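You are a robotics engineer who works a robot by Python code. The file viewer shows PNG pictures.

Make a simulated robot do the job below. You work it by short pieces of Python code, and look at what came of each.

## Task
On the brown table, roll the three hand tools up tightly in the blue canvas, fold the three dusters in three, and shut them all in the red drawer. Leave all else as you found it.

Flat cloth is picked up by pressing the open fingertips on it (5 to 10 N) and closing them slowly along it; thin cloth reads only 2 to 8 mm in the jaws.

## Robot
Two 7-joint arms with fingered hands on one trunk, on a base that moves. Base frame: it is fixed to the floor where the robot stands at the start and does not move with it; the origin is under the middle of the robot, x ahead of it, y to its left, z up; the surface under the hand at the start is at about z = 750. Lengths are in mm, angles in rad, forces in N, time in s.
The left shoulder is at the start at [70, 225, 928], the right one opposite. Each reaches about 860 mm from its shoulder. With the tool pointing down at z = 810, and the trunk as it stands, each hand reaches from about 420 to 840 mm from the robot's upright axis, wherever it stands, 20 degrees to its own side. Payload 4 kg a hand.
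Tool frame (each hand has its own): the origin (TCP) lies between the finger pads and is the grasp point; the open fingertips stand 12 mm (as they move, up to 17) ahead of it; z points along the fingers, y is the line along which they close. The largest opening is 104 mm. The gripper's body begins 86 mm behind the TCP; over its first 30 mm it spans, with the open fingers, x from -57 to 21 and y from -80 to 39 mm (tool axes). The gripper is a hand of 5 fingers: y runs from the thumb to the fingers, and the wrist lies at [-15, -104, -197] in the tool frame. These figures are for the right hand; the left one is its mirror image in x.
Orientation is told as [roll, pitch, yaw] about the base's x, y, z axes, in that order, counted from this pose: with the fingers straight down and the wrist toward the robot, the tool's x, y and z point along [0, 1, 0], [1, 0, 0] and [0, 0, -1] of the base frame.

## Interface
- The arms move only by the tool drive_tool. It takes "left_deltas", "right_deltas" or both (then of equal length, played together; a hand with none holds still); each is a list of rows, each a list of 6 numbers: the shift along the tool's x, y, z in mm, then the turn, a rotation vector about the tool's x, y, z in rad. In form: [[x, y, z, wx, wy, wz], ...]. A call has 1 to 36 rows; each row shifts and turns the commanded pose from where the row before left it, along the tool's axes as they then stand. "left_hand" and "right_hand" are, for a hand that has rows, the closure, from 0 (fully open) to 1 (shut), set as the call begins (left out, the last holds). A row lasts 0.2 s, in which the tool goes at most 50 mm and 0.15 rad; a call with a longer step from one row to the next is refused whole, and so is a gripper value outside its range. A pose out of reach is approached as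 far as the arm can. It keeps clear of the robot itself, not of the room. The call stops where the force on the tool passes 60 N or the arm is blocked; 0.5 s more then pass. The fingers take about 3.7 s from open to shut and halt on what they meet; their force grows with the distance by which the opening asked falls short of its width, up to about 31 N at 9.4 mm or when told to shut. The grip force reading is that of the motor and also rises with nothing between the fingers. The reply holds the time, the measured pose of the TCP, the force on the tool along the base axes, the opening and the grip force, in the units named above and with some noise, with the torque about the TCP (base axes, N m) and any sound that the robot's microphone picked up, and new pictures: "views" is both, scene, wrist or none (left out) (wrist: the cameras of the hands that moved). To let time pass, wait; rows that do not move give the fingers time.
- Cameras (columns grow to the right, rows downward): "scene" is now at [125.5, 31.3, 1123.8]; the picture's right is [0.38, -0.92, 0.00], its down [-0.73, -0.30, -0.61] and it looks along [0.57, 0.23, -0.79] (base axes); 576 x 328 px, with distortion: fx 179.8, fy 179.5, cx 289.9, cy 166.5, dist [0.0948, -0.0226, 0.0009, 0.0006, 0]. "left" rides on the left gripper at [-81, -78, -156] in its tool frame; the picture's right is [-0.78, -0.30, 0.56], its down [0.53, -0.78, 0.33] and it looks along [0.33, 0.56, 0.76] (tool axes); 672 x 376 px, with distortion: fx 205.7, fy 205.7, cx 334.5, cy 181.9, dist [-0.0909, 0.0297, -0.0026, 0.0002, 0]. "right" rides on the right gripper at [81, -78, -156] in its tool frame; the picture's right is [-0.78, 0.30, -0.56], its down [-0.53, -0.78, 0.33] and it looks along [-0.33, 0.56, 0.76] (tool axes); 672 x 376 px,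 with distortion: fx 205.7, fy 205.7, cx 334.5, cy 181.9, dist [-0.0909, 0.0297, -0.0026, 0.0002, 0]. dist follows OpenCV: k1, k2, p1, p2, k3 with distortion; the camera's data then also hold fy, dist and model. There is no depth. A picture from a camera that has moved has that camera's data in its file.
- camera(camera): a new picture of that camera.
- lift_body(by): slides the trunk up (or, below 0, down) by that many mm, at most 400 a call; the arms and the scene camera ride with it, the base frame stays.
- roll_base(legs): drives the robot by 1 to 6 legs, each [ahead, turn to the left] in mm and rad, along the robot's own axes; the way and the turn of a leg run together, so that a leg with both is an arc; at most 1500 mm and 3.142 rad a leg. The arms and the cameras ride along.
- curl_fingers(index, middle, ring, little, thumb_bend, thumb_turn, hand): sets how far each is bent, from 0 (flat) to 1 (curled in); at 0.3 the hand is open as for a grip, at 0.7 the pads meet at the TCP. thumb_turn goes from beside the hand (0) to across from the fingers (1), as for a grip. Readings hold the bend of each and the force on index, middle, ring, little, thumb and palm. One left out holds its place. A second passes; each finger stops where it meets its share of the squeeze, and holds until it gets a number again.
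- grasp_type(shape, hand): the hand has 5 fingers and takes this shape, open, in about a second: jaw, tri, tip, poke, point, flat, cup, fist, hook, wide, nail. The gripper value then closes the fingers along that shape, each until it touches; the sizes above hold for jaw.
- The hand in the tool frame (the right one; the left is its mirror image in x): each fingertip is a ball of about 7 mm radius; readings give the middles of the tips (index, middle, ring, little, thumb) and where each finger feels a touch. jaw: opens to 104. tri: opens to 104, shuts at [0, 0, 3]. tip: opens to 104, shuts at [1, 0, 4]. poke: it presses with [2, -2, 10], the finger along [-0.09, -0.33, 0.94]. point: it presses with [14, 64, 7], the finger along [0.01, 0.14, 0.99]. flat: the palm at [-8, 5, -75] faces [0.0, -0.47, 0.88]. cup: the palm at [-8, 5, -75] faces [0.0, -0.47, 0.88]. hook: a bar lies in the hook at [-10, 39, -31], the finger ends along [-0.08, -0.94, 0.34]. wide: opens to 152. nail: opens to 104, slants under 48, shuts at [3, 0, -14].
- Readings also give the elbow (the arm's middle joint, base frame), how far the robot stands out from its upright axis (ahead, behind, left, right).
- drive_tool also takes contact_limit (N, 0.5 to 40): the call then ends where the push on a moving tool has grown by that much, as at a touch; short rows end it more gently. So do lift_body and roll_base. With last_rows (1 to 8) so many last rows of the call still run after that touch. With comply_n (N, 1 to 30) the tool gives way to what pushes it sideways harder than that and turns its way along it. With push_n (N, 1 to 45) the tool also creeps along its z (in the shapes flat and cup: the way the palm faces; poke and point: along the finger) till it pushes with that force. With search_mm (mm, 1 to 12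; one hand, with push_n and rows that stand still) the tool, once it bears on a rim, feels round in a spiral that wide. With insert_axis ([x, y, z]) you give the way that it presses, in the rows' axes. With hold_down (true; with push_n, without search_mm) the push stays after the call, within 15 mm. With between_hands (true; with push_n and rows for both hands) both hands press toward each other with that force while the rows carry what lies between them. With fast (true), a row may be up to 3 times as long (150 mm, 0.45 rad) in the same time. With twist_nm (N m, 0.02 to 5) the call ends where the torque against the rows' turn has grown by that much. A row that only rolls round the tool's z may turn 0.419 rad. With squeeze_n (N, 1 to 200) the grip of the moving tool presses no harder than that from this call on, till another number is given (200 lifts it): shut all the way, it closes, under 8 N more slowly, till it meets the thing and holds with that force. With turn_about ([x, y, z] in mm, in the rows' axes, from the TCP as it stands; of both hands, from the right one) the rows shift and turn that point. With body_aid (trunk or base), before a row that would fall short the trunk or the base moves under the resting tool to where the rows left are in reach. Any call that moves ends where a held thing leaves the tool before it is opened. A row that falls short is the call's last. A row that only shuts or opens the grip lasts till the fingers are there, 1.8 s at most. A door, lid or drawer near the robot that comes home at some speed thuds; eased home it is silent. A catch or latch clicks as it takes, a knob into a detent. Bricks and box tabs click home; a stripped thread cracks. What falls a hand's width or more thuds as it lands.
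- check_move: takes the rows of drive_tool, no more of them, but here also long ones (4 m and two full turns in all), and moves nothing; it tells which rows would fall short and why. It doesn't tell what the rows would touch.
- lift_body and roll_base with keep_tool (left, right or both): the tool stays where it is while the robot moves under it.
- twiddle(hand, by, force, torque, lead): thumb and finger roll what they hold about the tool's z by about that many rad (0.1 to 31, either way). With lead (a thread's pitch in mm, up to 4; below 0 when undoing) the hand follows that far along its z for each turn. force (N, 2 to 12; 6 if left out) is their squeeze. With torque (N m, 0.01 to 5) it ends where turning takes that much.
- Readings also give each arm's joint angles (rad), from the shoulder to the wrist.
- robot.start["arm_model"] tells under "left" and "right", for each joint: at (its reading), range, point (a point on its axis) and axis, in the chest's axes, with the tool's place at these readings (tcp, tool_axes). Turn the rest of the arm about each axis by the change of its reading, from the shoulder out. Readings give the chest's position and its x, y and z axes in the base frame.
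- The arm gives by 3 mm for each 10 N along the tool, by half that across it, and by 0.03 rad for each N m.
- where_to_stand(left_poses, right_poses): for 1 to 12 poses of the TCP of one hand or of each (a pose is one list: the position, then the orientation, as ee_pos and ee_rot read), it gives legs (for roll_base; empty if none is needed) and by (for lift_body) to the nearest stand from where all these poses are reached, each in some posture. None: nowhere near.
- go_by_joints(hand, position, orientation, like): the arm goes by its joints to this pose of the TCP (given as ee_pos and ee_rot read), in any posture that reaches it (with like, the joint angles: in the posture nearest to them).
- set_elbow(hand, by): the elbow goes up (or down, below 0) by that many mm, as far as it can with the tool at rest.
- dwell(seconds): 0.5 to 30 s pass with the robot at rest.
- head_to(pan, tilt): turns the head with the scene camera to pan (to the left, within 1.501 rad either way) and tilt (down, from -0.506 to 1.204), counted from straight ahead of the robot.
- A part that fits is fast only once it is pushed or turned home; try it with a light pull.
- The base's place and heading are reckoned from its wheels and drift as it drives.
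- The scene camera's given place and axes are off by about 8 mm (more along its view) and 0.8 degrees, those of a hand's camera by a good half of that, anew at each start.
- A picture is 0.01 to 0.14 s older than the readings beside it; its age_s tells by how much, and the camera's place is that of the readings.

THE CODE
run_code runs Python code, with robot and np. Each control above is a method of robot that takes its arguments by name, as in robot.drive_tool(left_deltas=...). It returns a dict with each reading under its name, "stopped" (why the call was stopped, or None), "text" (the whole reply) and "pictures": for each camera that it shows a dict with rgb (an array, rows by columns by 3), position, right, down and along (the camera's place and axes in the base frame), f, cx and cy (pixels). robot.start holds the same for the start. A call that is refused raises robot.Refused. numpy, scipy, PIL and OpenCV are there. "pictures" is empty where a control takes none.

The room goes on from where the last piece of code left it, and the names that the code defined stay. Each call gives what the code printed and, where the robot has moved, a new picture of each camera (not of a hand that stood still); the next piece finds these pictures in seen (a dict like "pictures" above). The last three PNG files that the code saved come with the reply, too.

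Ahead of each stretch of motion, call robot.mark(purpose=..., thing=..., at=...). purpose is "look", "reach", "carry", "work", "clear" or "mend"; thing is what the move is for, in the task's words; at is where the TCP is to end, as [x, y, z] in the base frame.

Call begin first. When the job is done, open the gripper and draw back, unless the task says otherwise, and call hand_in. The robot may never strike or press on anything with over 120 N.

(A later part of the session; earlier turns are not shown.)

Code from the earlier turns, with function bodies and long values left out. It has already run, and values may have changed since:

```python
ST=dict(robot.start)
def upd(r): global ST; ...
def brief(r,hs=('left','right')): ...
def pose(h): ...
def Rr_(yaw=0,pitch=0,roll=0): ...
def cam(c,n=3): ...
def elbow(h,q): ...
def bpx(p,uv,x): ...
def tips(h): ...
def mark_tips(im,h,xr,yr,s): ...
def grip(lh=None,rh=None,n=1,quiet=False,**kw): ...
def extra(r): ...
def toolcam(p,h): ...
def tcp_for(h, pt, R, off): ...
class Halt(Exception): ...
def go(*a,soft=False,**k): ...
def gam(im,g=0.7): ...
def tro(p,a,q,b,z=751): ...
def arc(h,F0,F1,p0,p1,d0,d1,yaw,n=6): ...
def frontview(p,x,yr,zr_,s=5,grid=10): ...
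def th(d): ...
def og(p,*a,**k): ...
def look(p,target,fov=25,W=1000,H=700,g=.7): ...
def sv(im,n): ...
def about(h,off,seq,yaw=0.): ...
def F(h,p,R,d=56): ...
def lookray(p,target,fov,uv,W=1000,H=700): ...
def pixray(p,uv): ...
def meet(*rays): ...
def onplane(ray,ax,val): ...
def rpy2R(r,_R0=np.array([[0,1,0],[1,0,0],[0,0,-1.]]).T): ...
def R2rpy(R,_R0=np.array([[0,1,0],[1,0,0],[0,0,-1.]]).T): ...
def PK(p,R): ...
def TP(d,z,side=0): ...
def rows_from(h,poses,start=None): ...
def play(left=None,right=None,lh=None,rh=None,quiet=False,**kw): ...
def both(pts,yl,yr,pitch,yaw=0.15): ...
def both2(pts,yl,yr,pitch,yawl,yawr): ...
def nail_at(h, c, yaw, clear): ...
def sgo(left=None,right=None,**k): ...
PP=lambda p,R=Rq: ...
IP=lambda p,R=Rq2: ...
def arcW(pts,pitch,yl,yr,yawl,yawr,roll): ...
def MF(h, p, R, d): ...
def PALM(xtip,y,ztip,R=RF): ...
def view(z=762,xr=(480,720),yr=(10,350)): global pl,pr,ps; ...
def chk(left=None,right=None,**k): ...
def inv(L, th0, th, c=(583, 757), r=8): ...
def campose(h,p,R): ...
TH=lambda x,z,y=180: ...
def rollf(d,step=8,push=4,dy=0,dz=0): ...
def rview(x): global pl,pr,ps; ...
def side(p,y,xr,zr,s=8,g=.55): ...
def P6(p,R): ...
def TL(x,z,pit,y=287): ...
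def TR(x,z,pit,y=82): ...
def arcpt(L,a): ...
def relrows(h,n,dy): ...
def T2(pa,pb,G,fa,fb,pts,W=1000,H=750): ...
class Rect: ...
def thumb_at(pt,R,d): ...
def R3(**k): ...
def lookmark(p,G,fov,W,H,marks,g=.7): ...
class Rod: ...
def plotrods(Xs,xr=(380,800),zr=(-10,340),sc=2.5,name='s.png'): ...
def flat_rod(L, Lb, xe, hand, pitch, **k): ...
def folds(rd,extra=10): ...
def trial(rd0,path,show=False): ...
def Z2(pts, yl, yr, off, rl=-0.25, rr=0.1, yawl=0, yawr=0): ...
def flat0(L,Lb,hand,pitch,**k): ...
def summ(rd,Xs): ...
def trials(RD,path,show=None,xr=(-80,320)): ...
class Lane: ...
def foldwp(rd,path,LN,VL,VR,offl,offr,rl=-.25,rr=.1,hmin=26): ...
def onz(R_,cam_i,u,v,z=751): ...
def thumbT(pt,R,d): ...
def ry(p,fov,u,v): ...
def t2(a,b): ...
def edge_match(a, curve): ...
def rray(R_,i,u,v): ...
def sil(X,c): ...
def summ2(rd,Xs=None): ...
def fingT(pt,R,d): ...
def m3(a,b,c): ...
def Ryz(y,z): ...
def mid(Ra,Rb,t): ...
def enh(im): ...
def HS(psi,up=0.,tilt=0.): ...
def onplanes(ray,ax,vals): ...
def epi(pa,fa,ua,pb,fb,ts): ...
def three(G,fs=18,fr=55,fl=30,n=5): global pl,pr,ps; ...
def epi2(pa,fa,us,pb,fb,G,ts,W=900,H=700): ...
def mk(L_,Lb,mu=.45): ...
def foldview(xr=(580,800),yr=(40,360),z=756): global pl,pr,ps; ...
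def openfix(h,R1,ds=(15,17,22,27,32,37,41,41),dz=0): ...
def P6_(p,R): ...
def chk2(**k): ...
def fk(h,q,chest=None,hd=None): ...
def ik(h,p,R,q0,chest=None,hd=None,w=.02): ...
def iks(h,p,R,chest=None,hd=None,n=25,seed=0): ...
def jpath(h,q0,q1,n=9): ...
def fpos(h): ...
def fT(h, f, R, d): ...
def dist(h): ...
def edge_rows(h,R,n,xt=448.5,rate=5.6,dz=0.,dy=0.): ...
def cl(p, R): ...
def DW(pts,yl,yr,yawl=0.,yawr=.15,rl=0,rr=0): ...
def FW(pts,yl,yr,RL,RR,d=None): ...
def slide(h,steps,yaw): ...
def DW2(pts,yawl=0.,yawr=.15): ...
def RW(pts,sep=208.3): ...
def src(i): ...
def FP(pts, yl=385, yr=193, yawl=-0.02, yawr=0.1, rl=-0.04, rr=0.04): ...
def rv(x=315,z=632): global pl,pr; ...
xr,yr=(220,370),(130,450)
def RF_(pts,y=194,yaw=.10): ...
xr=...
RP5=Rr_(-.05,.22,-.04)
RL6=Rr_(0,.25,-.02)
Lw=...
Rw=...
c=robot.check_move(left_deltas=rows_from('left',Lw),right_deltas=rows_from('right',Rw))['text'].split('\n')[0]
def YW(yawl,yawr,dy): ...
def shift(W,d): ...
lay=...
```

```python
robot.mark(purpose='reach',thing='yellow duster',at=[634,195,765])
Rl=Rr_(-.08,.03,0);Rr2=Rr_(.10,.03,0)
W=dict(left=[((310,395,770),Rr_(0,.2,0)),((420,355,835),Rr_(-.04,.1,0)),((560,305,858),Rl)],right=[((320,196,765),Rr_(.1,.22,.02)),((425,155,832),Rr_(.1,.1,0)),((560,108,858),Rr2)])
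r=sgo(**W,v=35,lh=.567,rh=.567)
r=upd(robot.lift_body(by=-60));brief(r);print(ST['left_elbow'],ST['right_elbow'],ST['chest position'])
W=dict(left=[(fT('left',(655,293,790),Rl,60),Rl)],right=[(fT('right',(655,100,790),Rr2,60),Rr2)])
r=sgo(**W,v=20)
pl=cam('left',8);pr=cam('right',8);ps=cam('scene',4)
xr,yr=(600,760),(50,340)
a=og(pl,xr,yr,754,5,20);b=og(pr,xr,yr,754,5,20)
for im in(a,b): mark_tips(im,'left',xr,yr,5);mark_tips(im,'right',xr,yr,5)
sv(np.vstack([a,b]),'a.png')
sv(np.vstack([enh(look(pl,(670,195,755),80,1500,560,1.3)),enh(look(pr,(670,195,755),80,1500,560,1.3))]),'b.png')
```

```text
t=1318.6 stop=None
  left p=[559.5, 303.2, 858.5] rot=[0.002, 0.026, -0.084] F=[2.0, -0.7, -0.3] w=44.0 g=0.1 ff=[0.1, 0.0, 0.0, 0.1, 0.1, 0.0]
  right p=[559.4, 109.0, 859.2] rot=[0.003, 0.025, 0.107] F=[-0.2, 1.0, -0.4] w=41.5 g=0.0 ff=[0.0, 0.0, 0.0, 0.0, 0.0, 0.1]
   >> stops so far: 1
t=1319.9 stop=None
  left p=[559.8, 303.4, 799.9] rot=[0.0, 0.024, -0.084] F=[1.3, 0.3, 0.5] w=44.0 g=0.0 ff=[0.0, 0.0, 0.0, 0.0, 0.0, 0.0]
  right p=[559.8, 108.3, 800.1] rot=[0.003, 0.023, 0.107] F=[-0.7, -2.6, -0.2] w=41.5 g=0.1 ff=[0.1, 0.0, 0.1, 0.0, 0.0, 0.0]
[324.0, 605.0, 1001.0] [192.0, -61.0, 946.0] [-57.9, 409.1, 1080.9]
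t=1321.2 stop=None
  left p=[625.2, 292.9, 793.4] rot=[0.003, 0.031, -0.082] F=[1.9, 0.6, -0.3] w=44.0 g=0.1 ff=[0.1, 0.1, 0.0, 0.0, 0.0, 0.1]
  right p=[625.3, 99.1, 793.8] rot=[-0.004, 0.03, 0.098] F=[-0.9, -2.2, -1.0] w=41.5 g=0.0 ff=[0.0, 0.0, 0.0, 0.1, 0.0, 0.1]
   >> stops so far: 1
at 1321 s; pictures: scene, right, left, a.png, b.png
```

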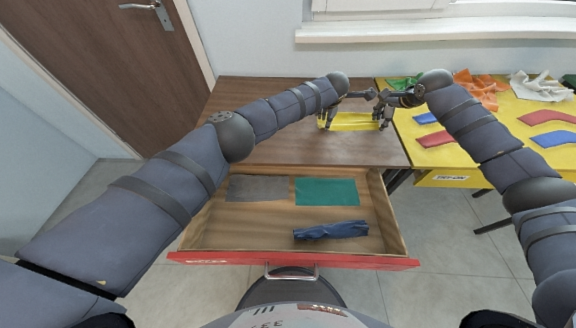

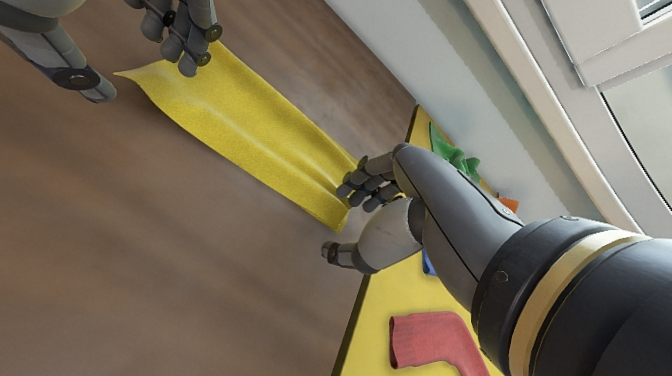

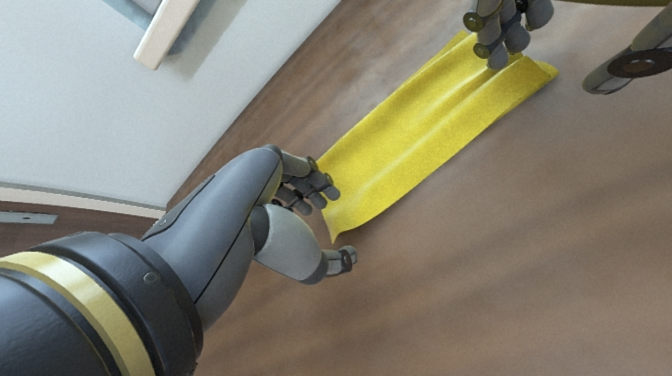

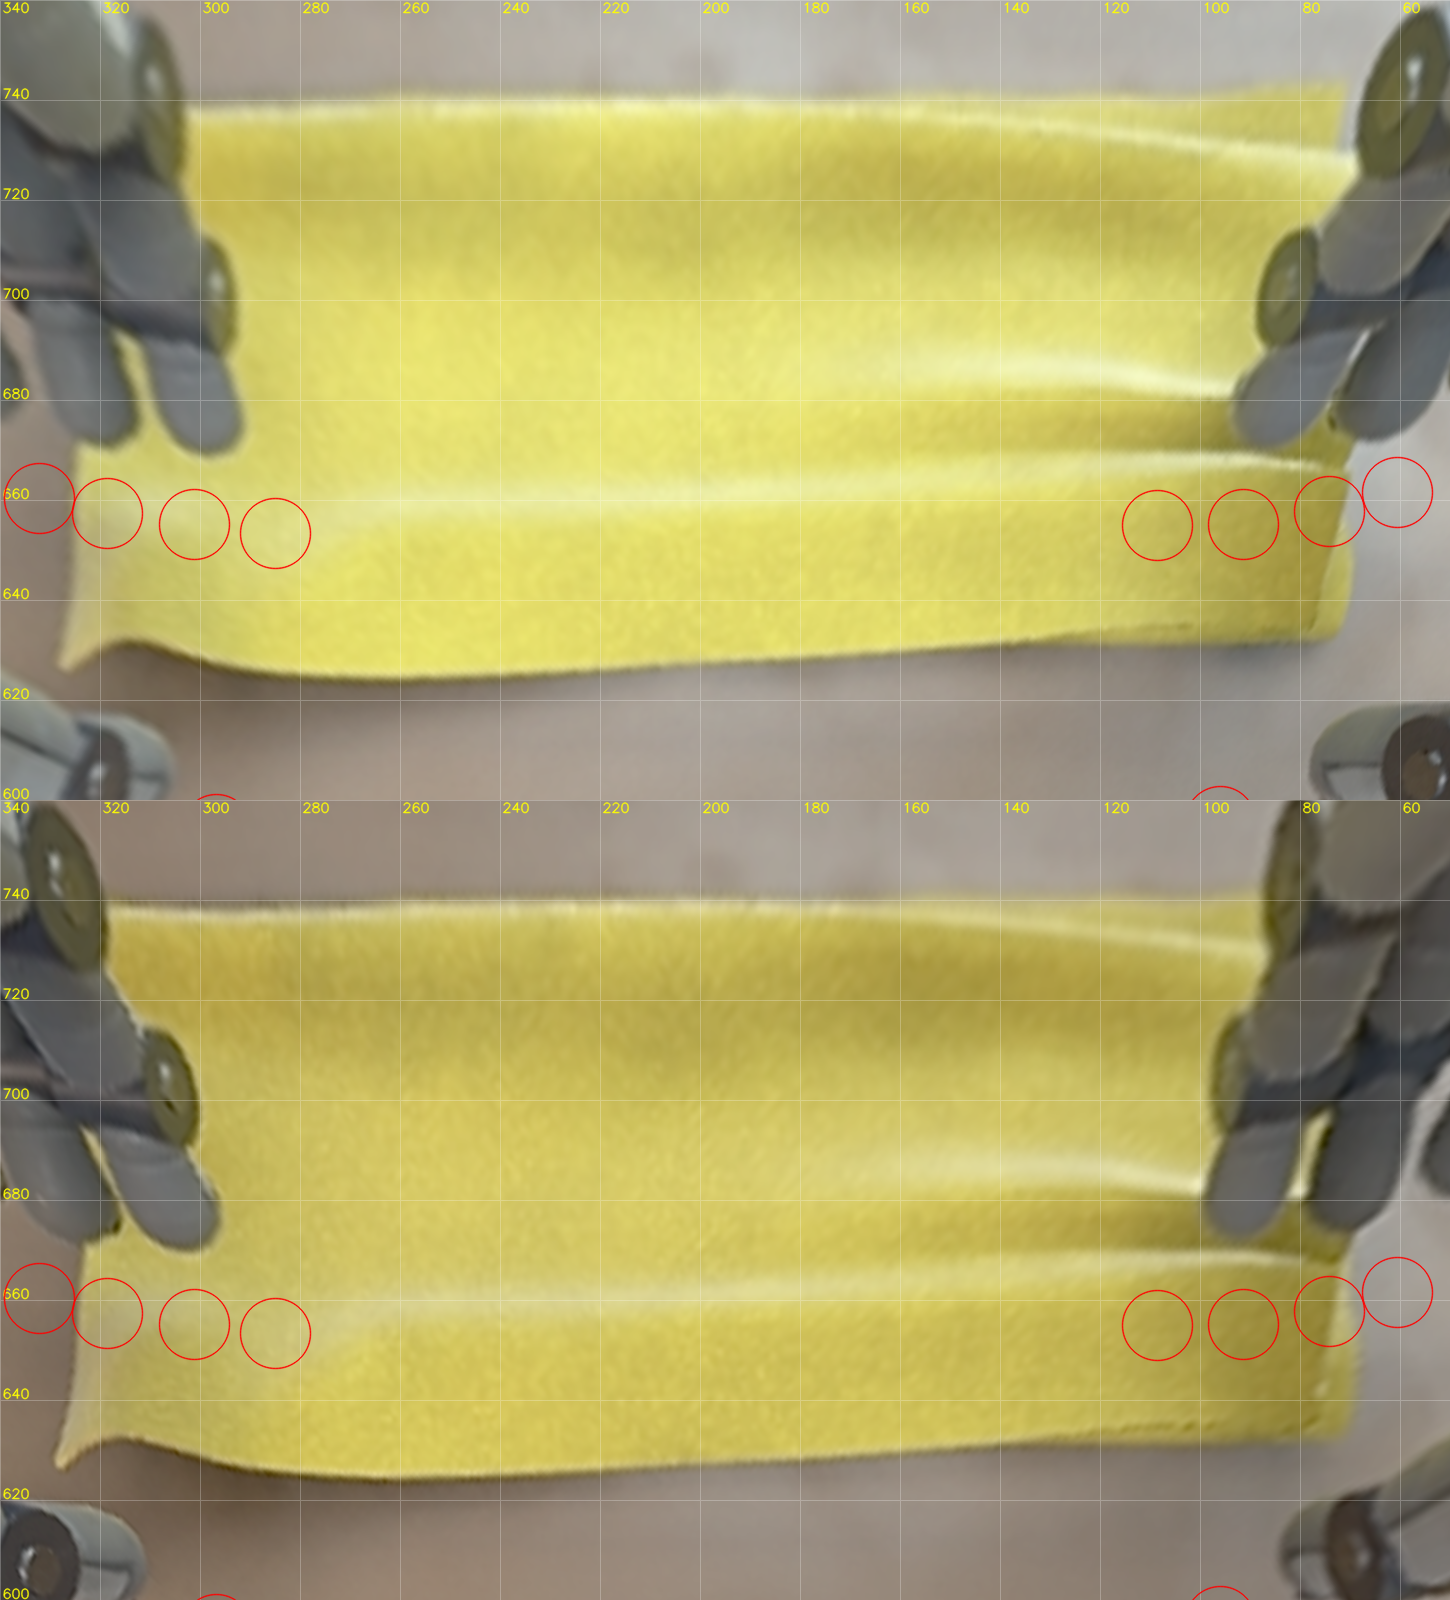

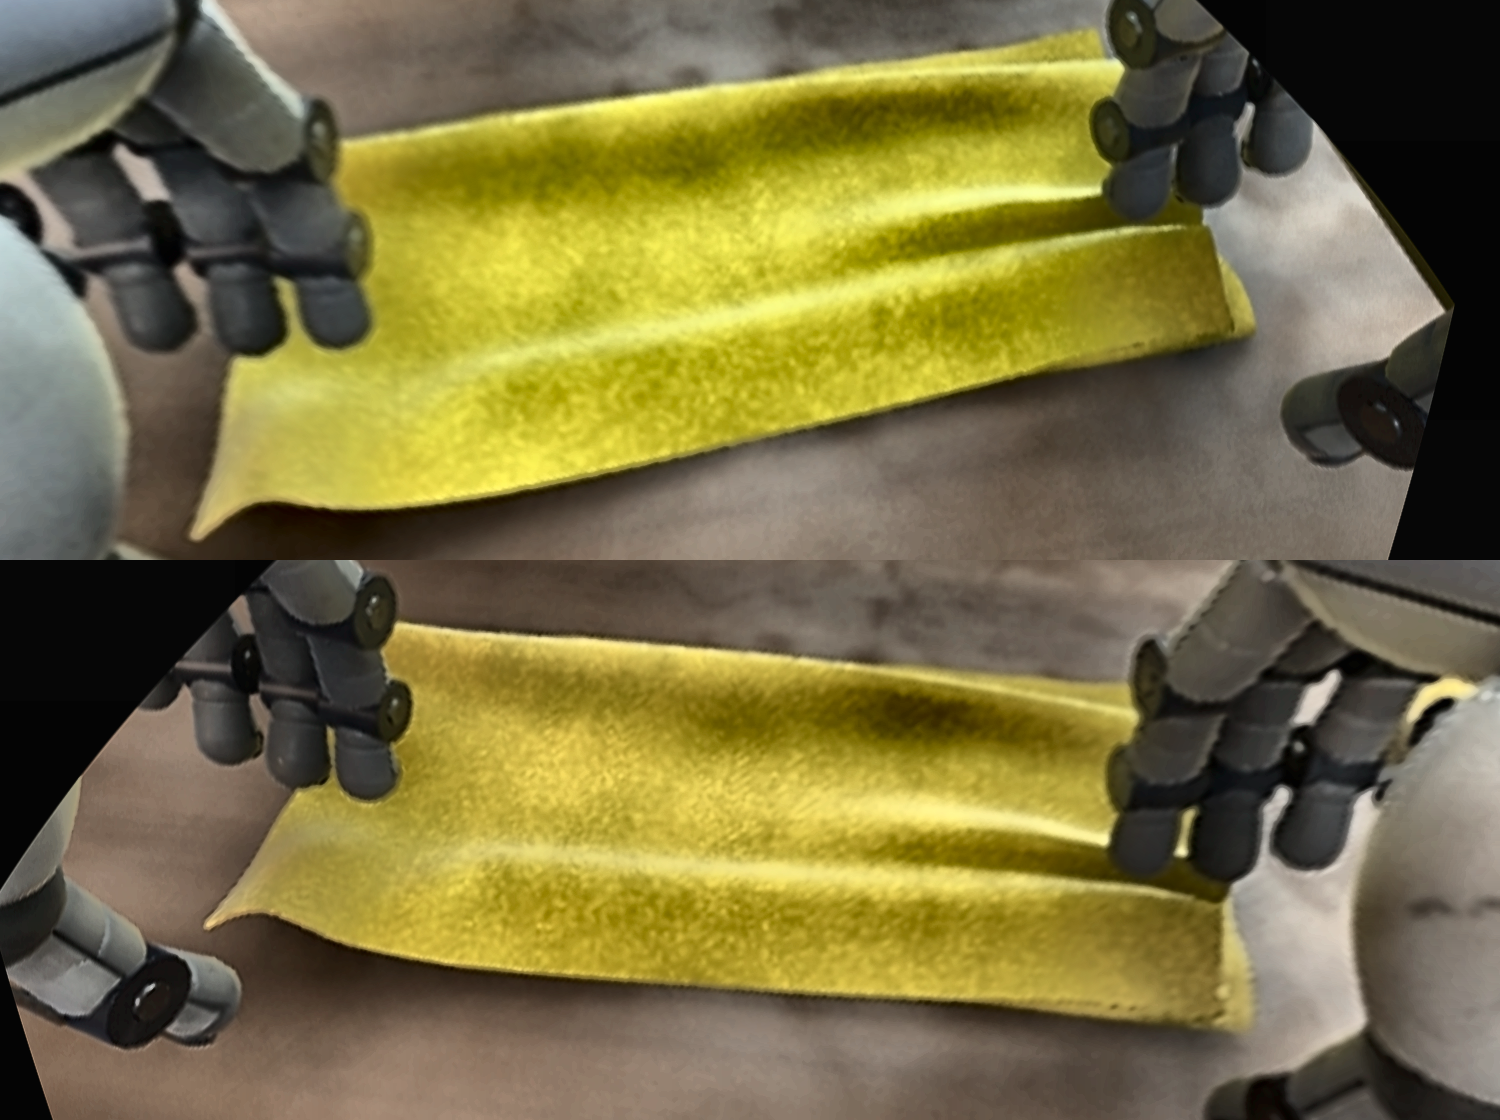

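```python
RLd=Rr_(-.05,.03,0);RRd=Rr_(.12,.03,0)
dl,dr=dist('left'),dist('right');print(dl,dr)
r=sgo(left=[(fT('left',(666,293,775),RLd,dl),RLd),(fT('left',(667,293,759),RLd,dl),RLd)],right=[(fT('right',(657,102,775),RRd,dr),RRd),(fT('right',(657,102,758.8),RRd,dr),RRd)],v=6,hold=3)
print(tips('left')[:2].round(1),tips('right')[:2].round(1))
```

```text
60.400000000000006 59.5
left hand would fall short: row 6 (row 6: the arm would meet the robot's body; short by 4.0 mm and 0.0 rad; the last pose is in reach with the trunk moved by -50.0 mm; with body_aid the robot looks for a place from which the rows are in reach)
Traceback (most recent call last):
  File "code447", line 3, in <module>
    r=sgo(left=[(fT('left',(666,293,775),RLd,dl),RLd),(fT('left',(667,293,759),RLd,dl),RLd)],right=[(fT('right',(657,102,775),RRd,dr),RRd),(fT('right',(657,102,758.8),RRd,dr),RRd)],v=6,hold=3)
  File "code118", line 6, in sgo
    print(c['text'].split('\n')[0]); raise Halt('not in reach')
                                     ^^^^^^^^^^^^^^^^^^^^^^^^^^
Halt: not in reach
at 1321 s; pictures: scene
```

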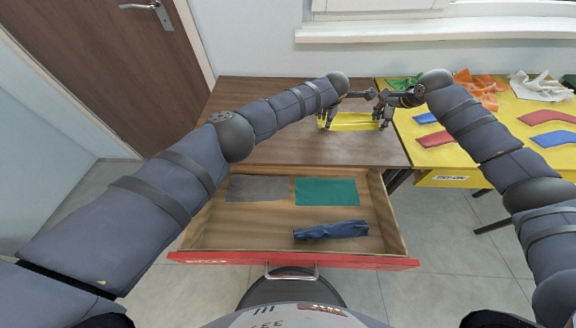

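```python
for yw,x,y in[(-.12,665,295),(-.16,664,295),(-.2,664,296)]:
    RLd=Rr_(yw,.02,0)
    kw=dict(left=[(fT('left',(x-1,y,775),RLd,dl),RLd),(fT('left',(x,y,759),RLd,dl),RLd)],right=[(fT('right',(656,102,775),RRd,dr),RRd),(fT('right',(656,102,758.8),RRd,dr),RRd)])
    c=chk2(v=6,**kw);print(yw,c)
    if 'every row' in c: break
if 'every row' in c:
    r=sgo(**kw,v=6,hold=3)
    print(tips('left').round(1)[[0,1,4]],tips('right').round(1)[[0,1,4]])
```

```text
-0.12 7 every row is in reach
t=1323.5 stop=None
  left p=[634.2, 296.6, 765.0] rot=[0.005, 0.017, -0.115] F=[0.9, -0.1, 1.1] w=45.0 g=0.0 ff=[0.1, 0.0, 0.0, 0.0, 0.1, 0.0]
  right p=[625.4, 101.4, 764.8] rot=[-0.003, 0.031, 0.112] F=[-1.6, -1.2, 2.4] w=43.7 g=0.2 ff=[0.0, 0.0, 0.0, 0.0, 0.0, 0.0]
   >> left_mean force: [1.05, -0.11, 1.56]
   >> right_mean force: [-1.37, -1.12, 2.47]
   >> stops so far: 1
[[662.2 287.7 760.2]
 [663.9 303.7 762.2]
 [603.2 301.4 762.3]] [[654.9 111.3 759.9]
 [656.6  93.9 759.6]
 [595.8  97.9 762.8]]
at 1324 s; pictures: scene, right, left
```

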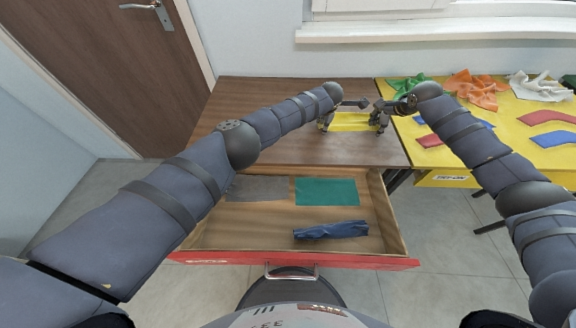

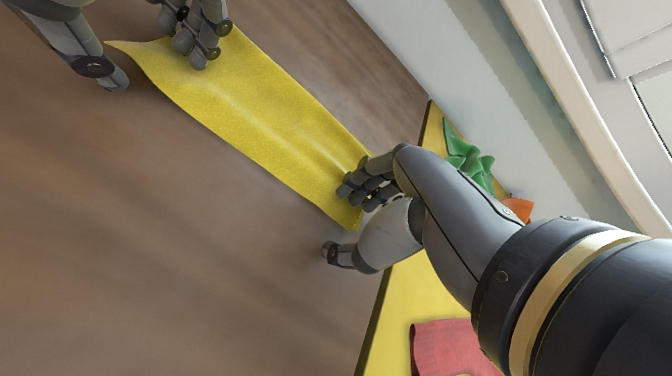

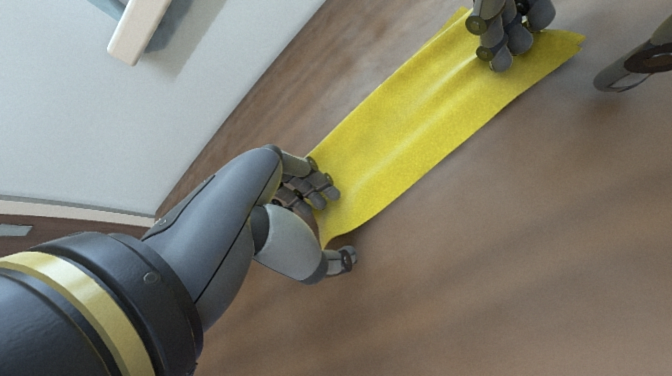

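```python
robot.mark(purpose='work',thing='yellow duster',at=[468,200,765])
pL,RLc=pose('left');pR,RRc=pose('right')
RLm=Rr_(-.07,.025,0)
r=sgo(left=[(pL+[-3,0,-.9],RLc),(pL+[-80,-1.2,-1.3],RLm)],right=[(pR+[-3,0,-.3],RRc),(pR+[-76,0,-.6],RRc)],v=9,hold=2)
print(tips('left').round(1)[[0,1,4]],tips('right').round(1)[[0,1,4]])
pl=cam('left',6);pr=cam('right',6)
xr,yr=(520,690),(50,340)
a=og(pl,xr,yr,754,4,20);b=og(pr,xr,yr,754,4,20)
sv(np.vstack([a,b]),'a.png')
```

```text
t=1326.2 stop=None
  left p=[556.0, 296.1, 765.1] rot=[-0.007, 0.021, -0.075] F=[4.1, 0.7, 5.2] w=45.0 g=0.0 ff=[0.0, 0.0, 0.0, 0.0, 0.0, 0.0]
  right p=[549.8, 100.9, 764.5] rot=[-0.003, 0.031, 0.112] F=[0.1, -1.4, 3.5] w=44.0 g=0.1 ff=[0.1, 0.1, 0.0, 0.1, 0.1, 0.0]
   >> left_mean force: [3.96, 0.66, 5.26]
   >> right_mean force: [-0.04, -1.56, 3.33]
   >> stops so far: 1
[[584.3 288.2 760.2]
 [585.4 304.8 760.3]
 [524.8 299.6 762.5]] [[579.3 110.8 759.6]
 [579.4  93.  759.1]
 [520.2  97.4 762.5]]
at 1326 s; pictures: scene, right, left, a.png
```

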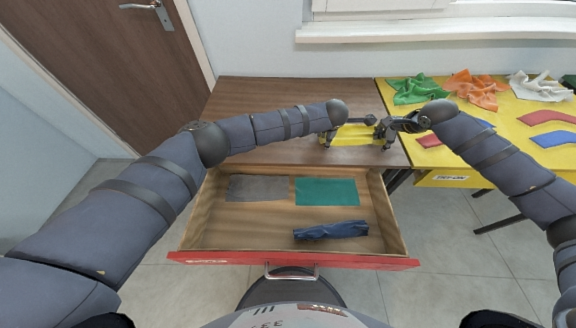

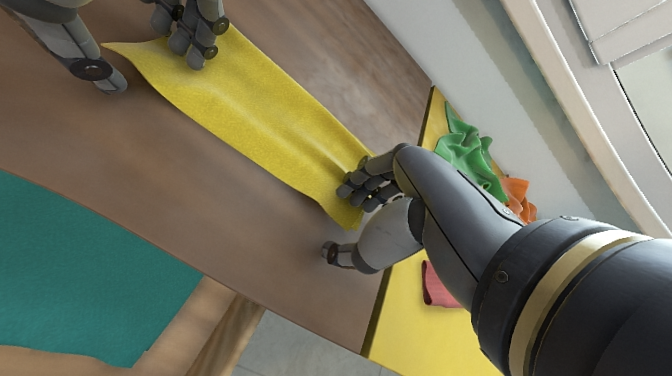

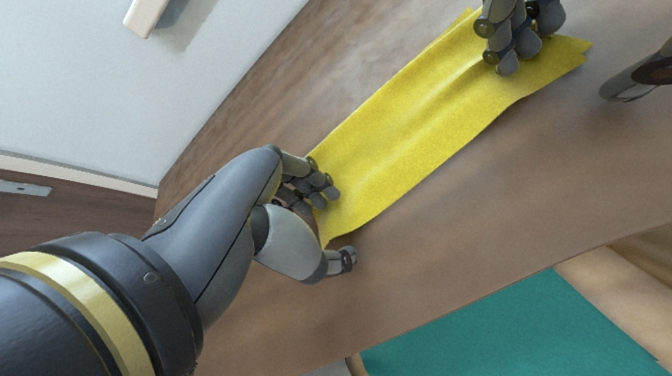

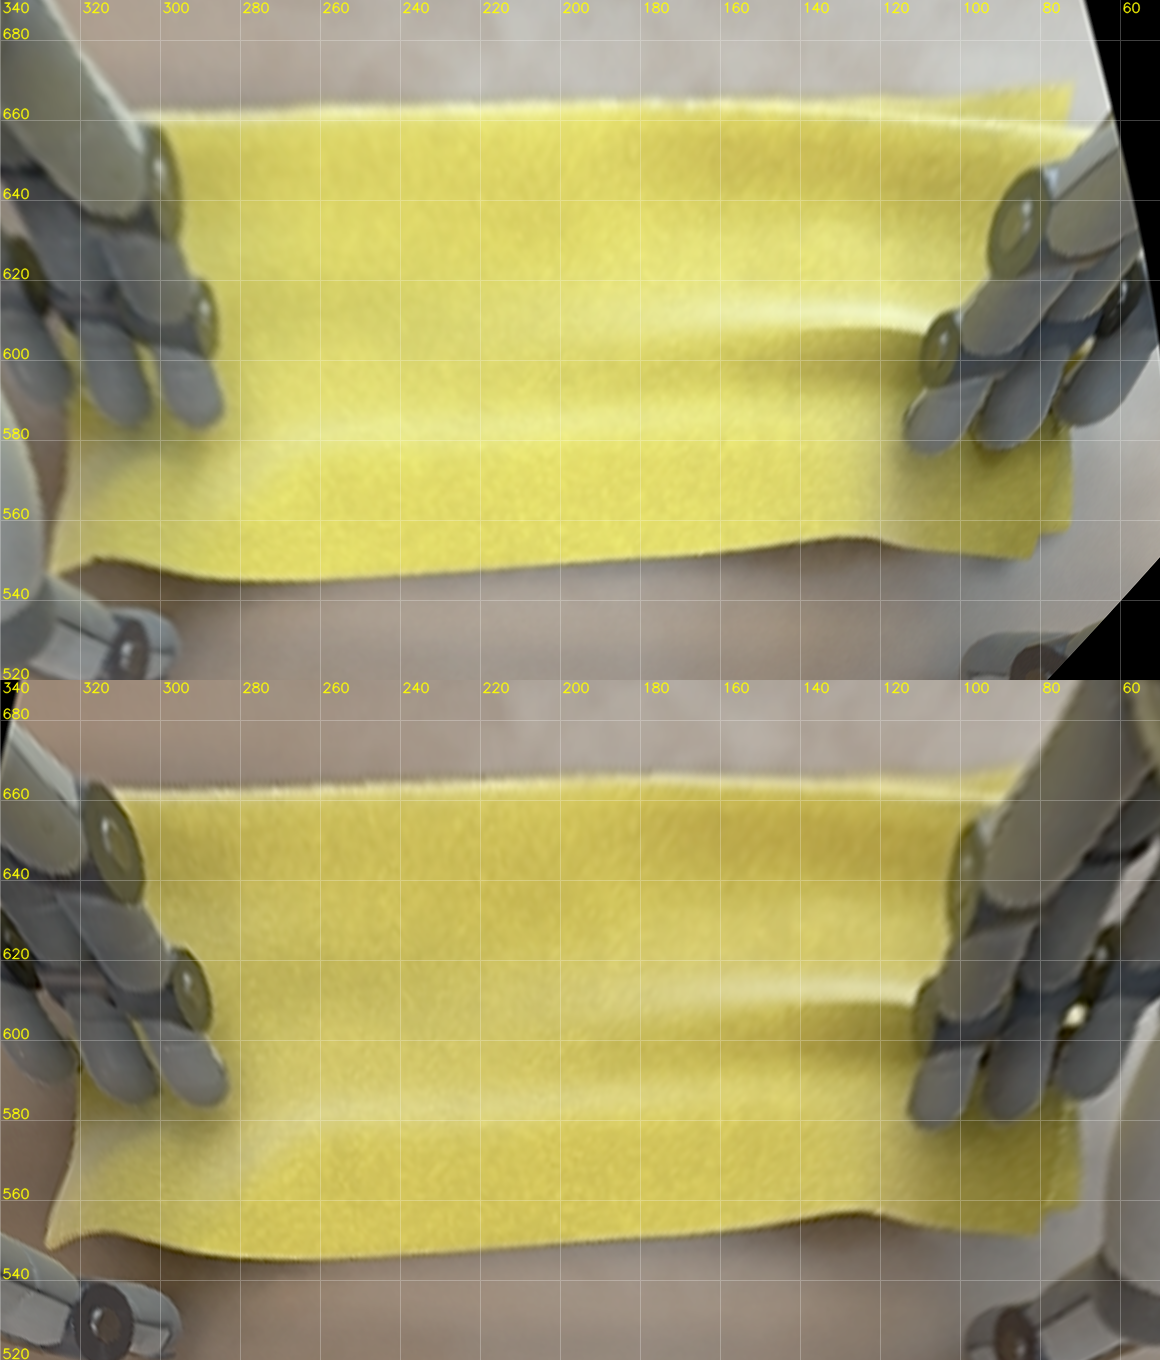

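```python
def slide2(h,steps):
    f=fpos(h);d0=dist(h);R0=pose(h)[1];err=fT(h,f,R0,d0)-pose(h)[0]
    return [(fT(h,(x,f[1]+dy,f[2]+dz),Rr_(yw,pt,0),d0)-err,Rr_(yw,pt,0)) for x,dy,dz,pt,yw in steps]
kw=dict(left=slide2('left',[(490,0,.3,.03,-.02)]),right=slide2('right',[(490,0,0,.03,.14)]))
r=sgo(**kw,v=10)
kw=dict(left=slide2('left',[(490,0,6,-.03,-.02),(492,0,7,-.35,0),(494,0,6,-.68,0),(494,0,0,-.68,0)]),right=slide2('right',[(490,1,6,-.03,.14),(492,3,7,-.35,.15),(494,4,6,-.68,.15),(494,4,0,-.68,.15)]))
print(chk2(v=8,wv=.08,**kw))
r=sgo(**kw,v=8,wv=.08,hold=2)
print(tips('left').round(1)[[0,1,4]],tips('right').round(1)[[0,1,4]],ST['left_elbow'],ST['right_elbow'])
pl=cam('left',6);pr=cam('right',6)
G=np.array([475,200,755.]);sv(np.vstack([enh(look(pl,G,95,1500,520,1.)),enh(look(pr,G,95,1500,520,1.))]),'b.png')
```

```text
t=1328.8 stop=None
  left p=[460.4, 294.4, 765.2] rot=[0.003, 0.033, -0.019] F=[2.3, -0.1, 3.4] w=45.3 g=0.1 ff=[0.0, 0.0, 0.0, 0.0, 0.0, 0.0]
  right p=[460.8, 99.7, 764.5] rot=[0.0, 0.026, 0.147] F=[-0.1, -2.7, 0.7] w=44.0 g=0.0 ff=[0.1, 0.0, 0.0, 0.0, 0.1, 0.0]
   >> stops so far: 1
11 every row is in reach
t=1331.5 stop=None
  left p=[468.4, 293.0, 744.4] rot=[-0.003, -0.679, 0.004] F=[0.4, 0.9, 2.4] w=45.3 g=0.2 ff=[0.0, 0.0, 0.1, 0.1, 0.1, 0.0]
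  right p=[467.1, 103.7, 743.5] rot=[0.002, -0.675, 0.145] F=[-1.1, -1.4, 1.3] w=44.3 g=0.0 ff=[0.0, 0.0, 0.1, 0.0, 0.3, 0.1]
   >> left_mean force: [0.46, 0.89, 2.52]
   >> right_mean force: [-1.1, -1.8, 1.31]
   >> stops so far: 1
[[493.6 287.4 759.2]
 [493.1 304.2 760.2]
 [446.  294.1 722.3]] [[492.2 113.9 759.6]
 [494.8  96.7 758.8]
 [446.  100.4 722.7]] [263.0, 616.0, 874.1] [2.0, -89.0, 898.0]
at 1332 s; pictures: scene, right, left, b.png
```

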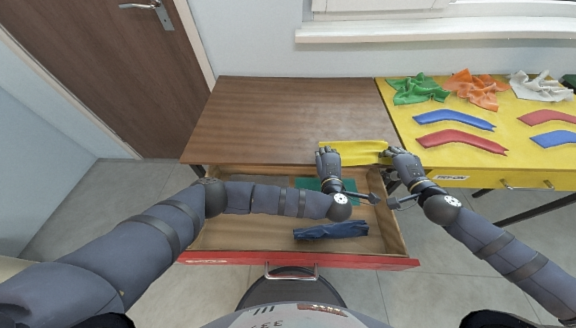

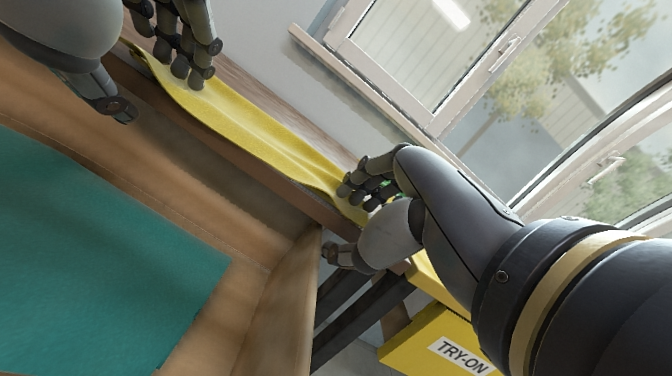

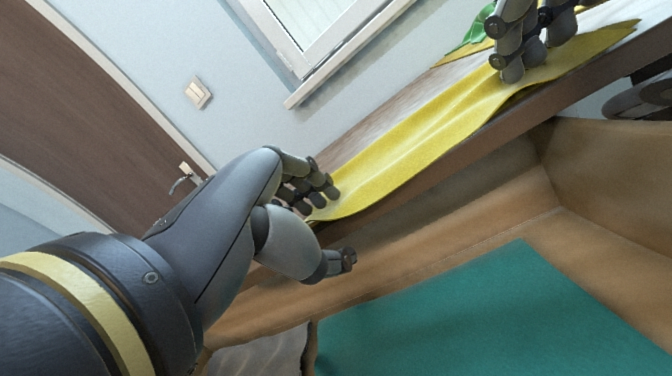

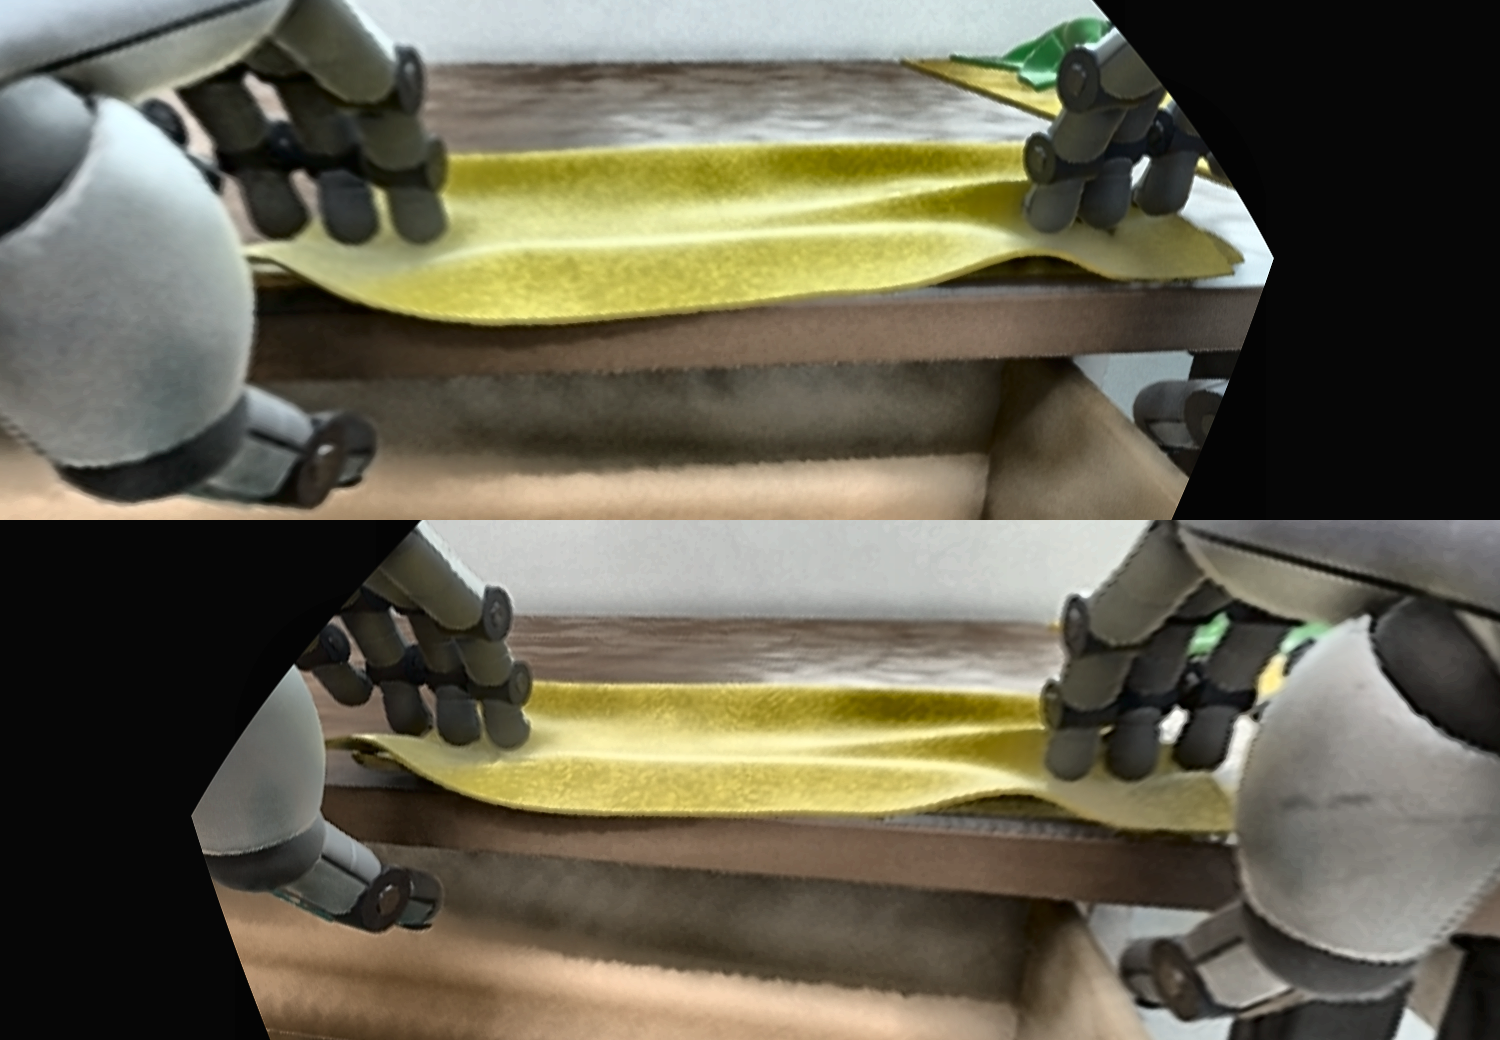

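```python
robot.mark(purpose='reach',thing='yellow duster',at=[451,198,759])
r=play(left=edge_rows('left',pose('left')[1],12,xt=447.5,dz=.3),right=edge_rows('right',pose('right')[1],12,xt=447.5,dz=0),lh=1,rh=1,squeeze_n=18)
print(tips('left').round(1)[[0,1,4]],tips('right').round(1)[[0,1,4]])
pl=cam('left',8);pr=cam('right',8)
L=pose('left')[0];Rp=pose('right')[0]
sv(np.vstack([np.hstack([enh(look(pr,L+[0,-10,-3],24,900,600,.9)),enh(look(pl,Rp+[0,10,-3],24,900,600,.9))]),enh(look(pl,(455,200,755),95,1800,500,1.))]),'a.png')
```

```text
t=1334.2 stop=None
  left p=[452.0, 292.9, 759.7] rot=[-0.003, -0.679, 0.002] F=[1.9, -0.3, 3.4] w=0.0 g=18.2 ff=[0.1, 0.0, 0.0, 0.0, 0.1, 0.0]
  right p=[450.1, 106.1, 759.0] rot=[-0.002, -0.675, 0.147] F=[-0.1, -3.1, 2.8] w=0.0 g=18.2 ff=[0.1, 0.0, 0.1, 0.0, 0.0, 0.0]
   >> left_mean force: [2.01, 0.38, 4.22]
   >> right_mean force: [-0.48, -2.96, 2.41]
   >> stops so far: 1
[[460.1 288.9 759.3]
 [461.3 303.2 760.7]
 [447.2 294.  750.8]] [[459.7 112.8 760.2]
 [461.7  96.4 759. ]
 [448.2 105.5 752. ]]
at 1334 s; pictures: scene, right, left, a.png
```

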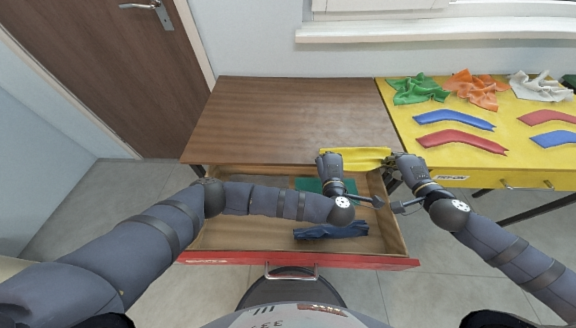

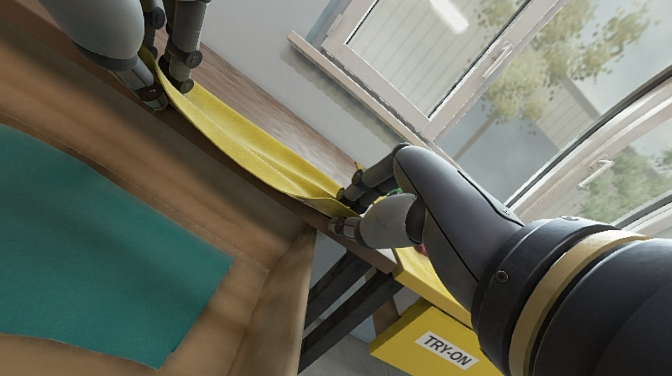

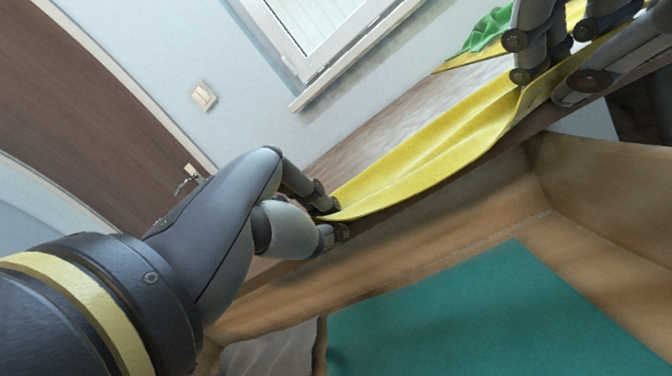

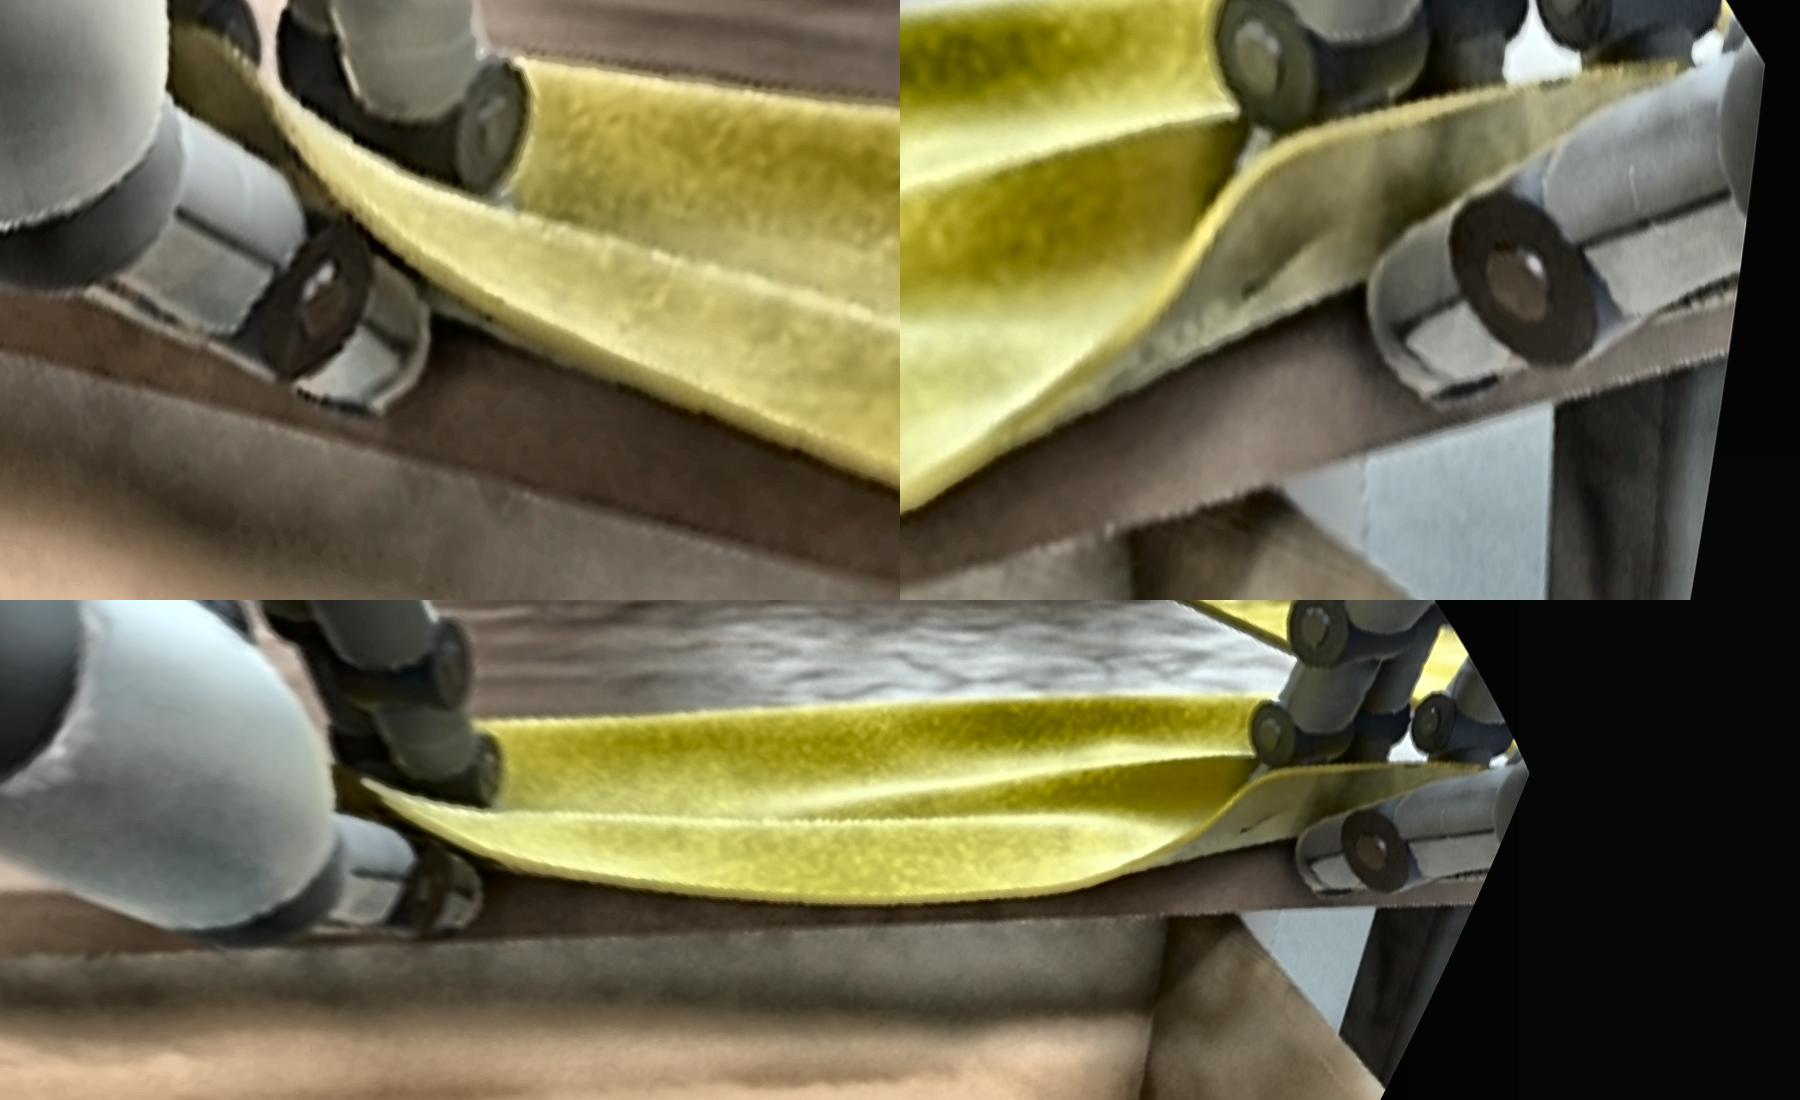

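```python
pts=[(450,776,-.65,291.5,107.5),(436,815,-.55,292,108),(415,842,-.5,305,121),(390,835,-.4,480,296),(360,800,-.28,640,456),(346,750,-.25,653,469),(342,705,-.25,653,469),(325,685,-.22,653,469),(300,662,-.15,653,469),(286,650,-.08,653,469),(276,641,-.03,653,469),(255,641,.12,653,469)]
print(chk2(**DW2(pts)))
robot.mark(purpose='carry',thing='yellow duster',at=[276,561,641])
r=sgo(**DW2(pts[:1]),v=5,lh=1,rh=1,hold=2,soft=True,squeeze_n=20)
print(tips('left').round(1)[[0,1,4]],tips('right').round(1)[[0,1,4]])
pl=cam('left',8);pr=cam('right',8)
L=pose('left')[0];Rp=pose('right')[0]
sv(np.vstack([np.hstack([enh(look(pr,L+[0,-10,-6],24,900,600,.9)),enh(look(pl,Rp+[0,10,-6],24,900,600,.9))]),enh(look(pl,(455,200,765),95,1800,500,1.))]),'a.png')
```

```text
22 left hand would fall short: row 12, 13 (row 12: joint 4 at its end (1 is at the shoulder); short by 13.0 mm and 0.0 rad; another posture of the arm reaches the last pose
t=1335.7 stop=None
  left p=[450.5, 292.1, 774.6] rot=[0.0, -0.644, -0.002] F=[0.6, -0.1, 0.9] w=0.0 g=19.5 ff=[0.0, 0.0, 0.0, 0.0, 0.1, 0.0]
  right p=[450.1, 108.2, 774.5] rot=[0.005, -0.651, 0.148] F=[-3.0, -1.4, -0.4] w=0.0 g=20.1 ff=[0.1, 0.0, 0.0, 0.0, 0.0, 0.0]
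   >> left_mean force: [0.71, -0.05, 0.75]
   >> right_mean force: [-2.98, -1.28, -0.42]
   >> stops so far: 1
[[459.  287.9 774.9]
 [459.2 302.7 775.4]
 [447.  293.5 766.7]] [[459.7 114.9 775.5]
 [461.6  99.3 775. ]
 [448.  107.6 767.6]]
at 1336 s; pictures: scene, right, left, a.png
```

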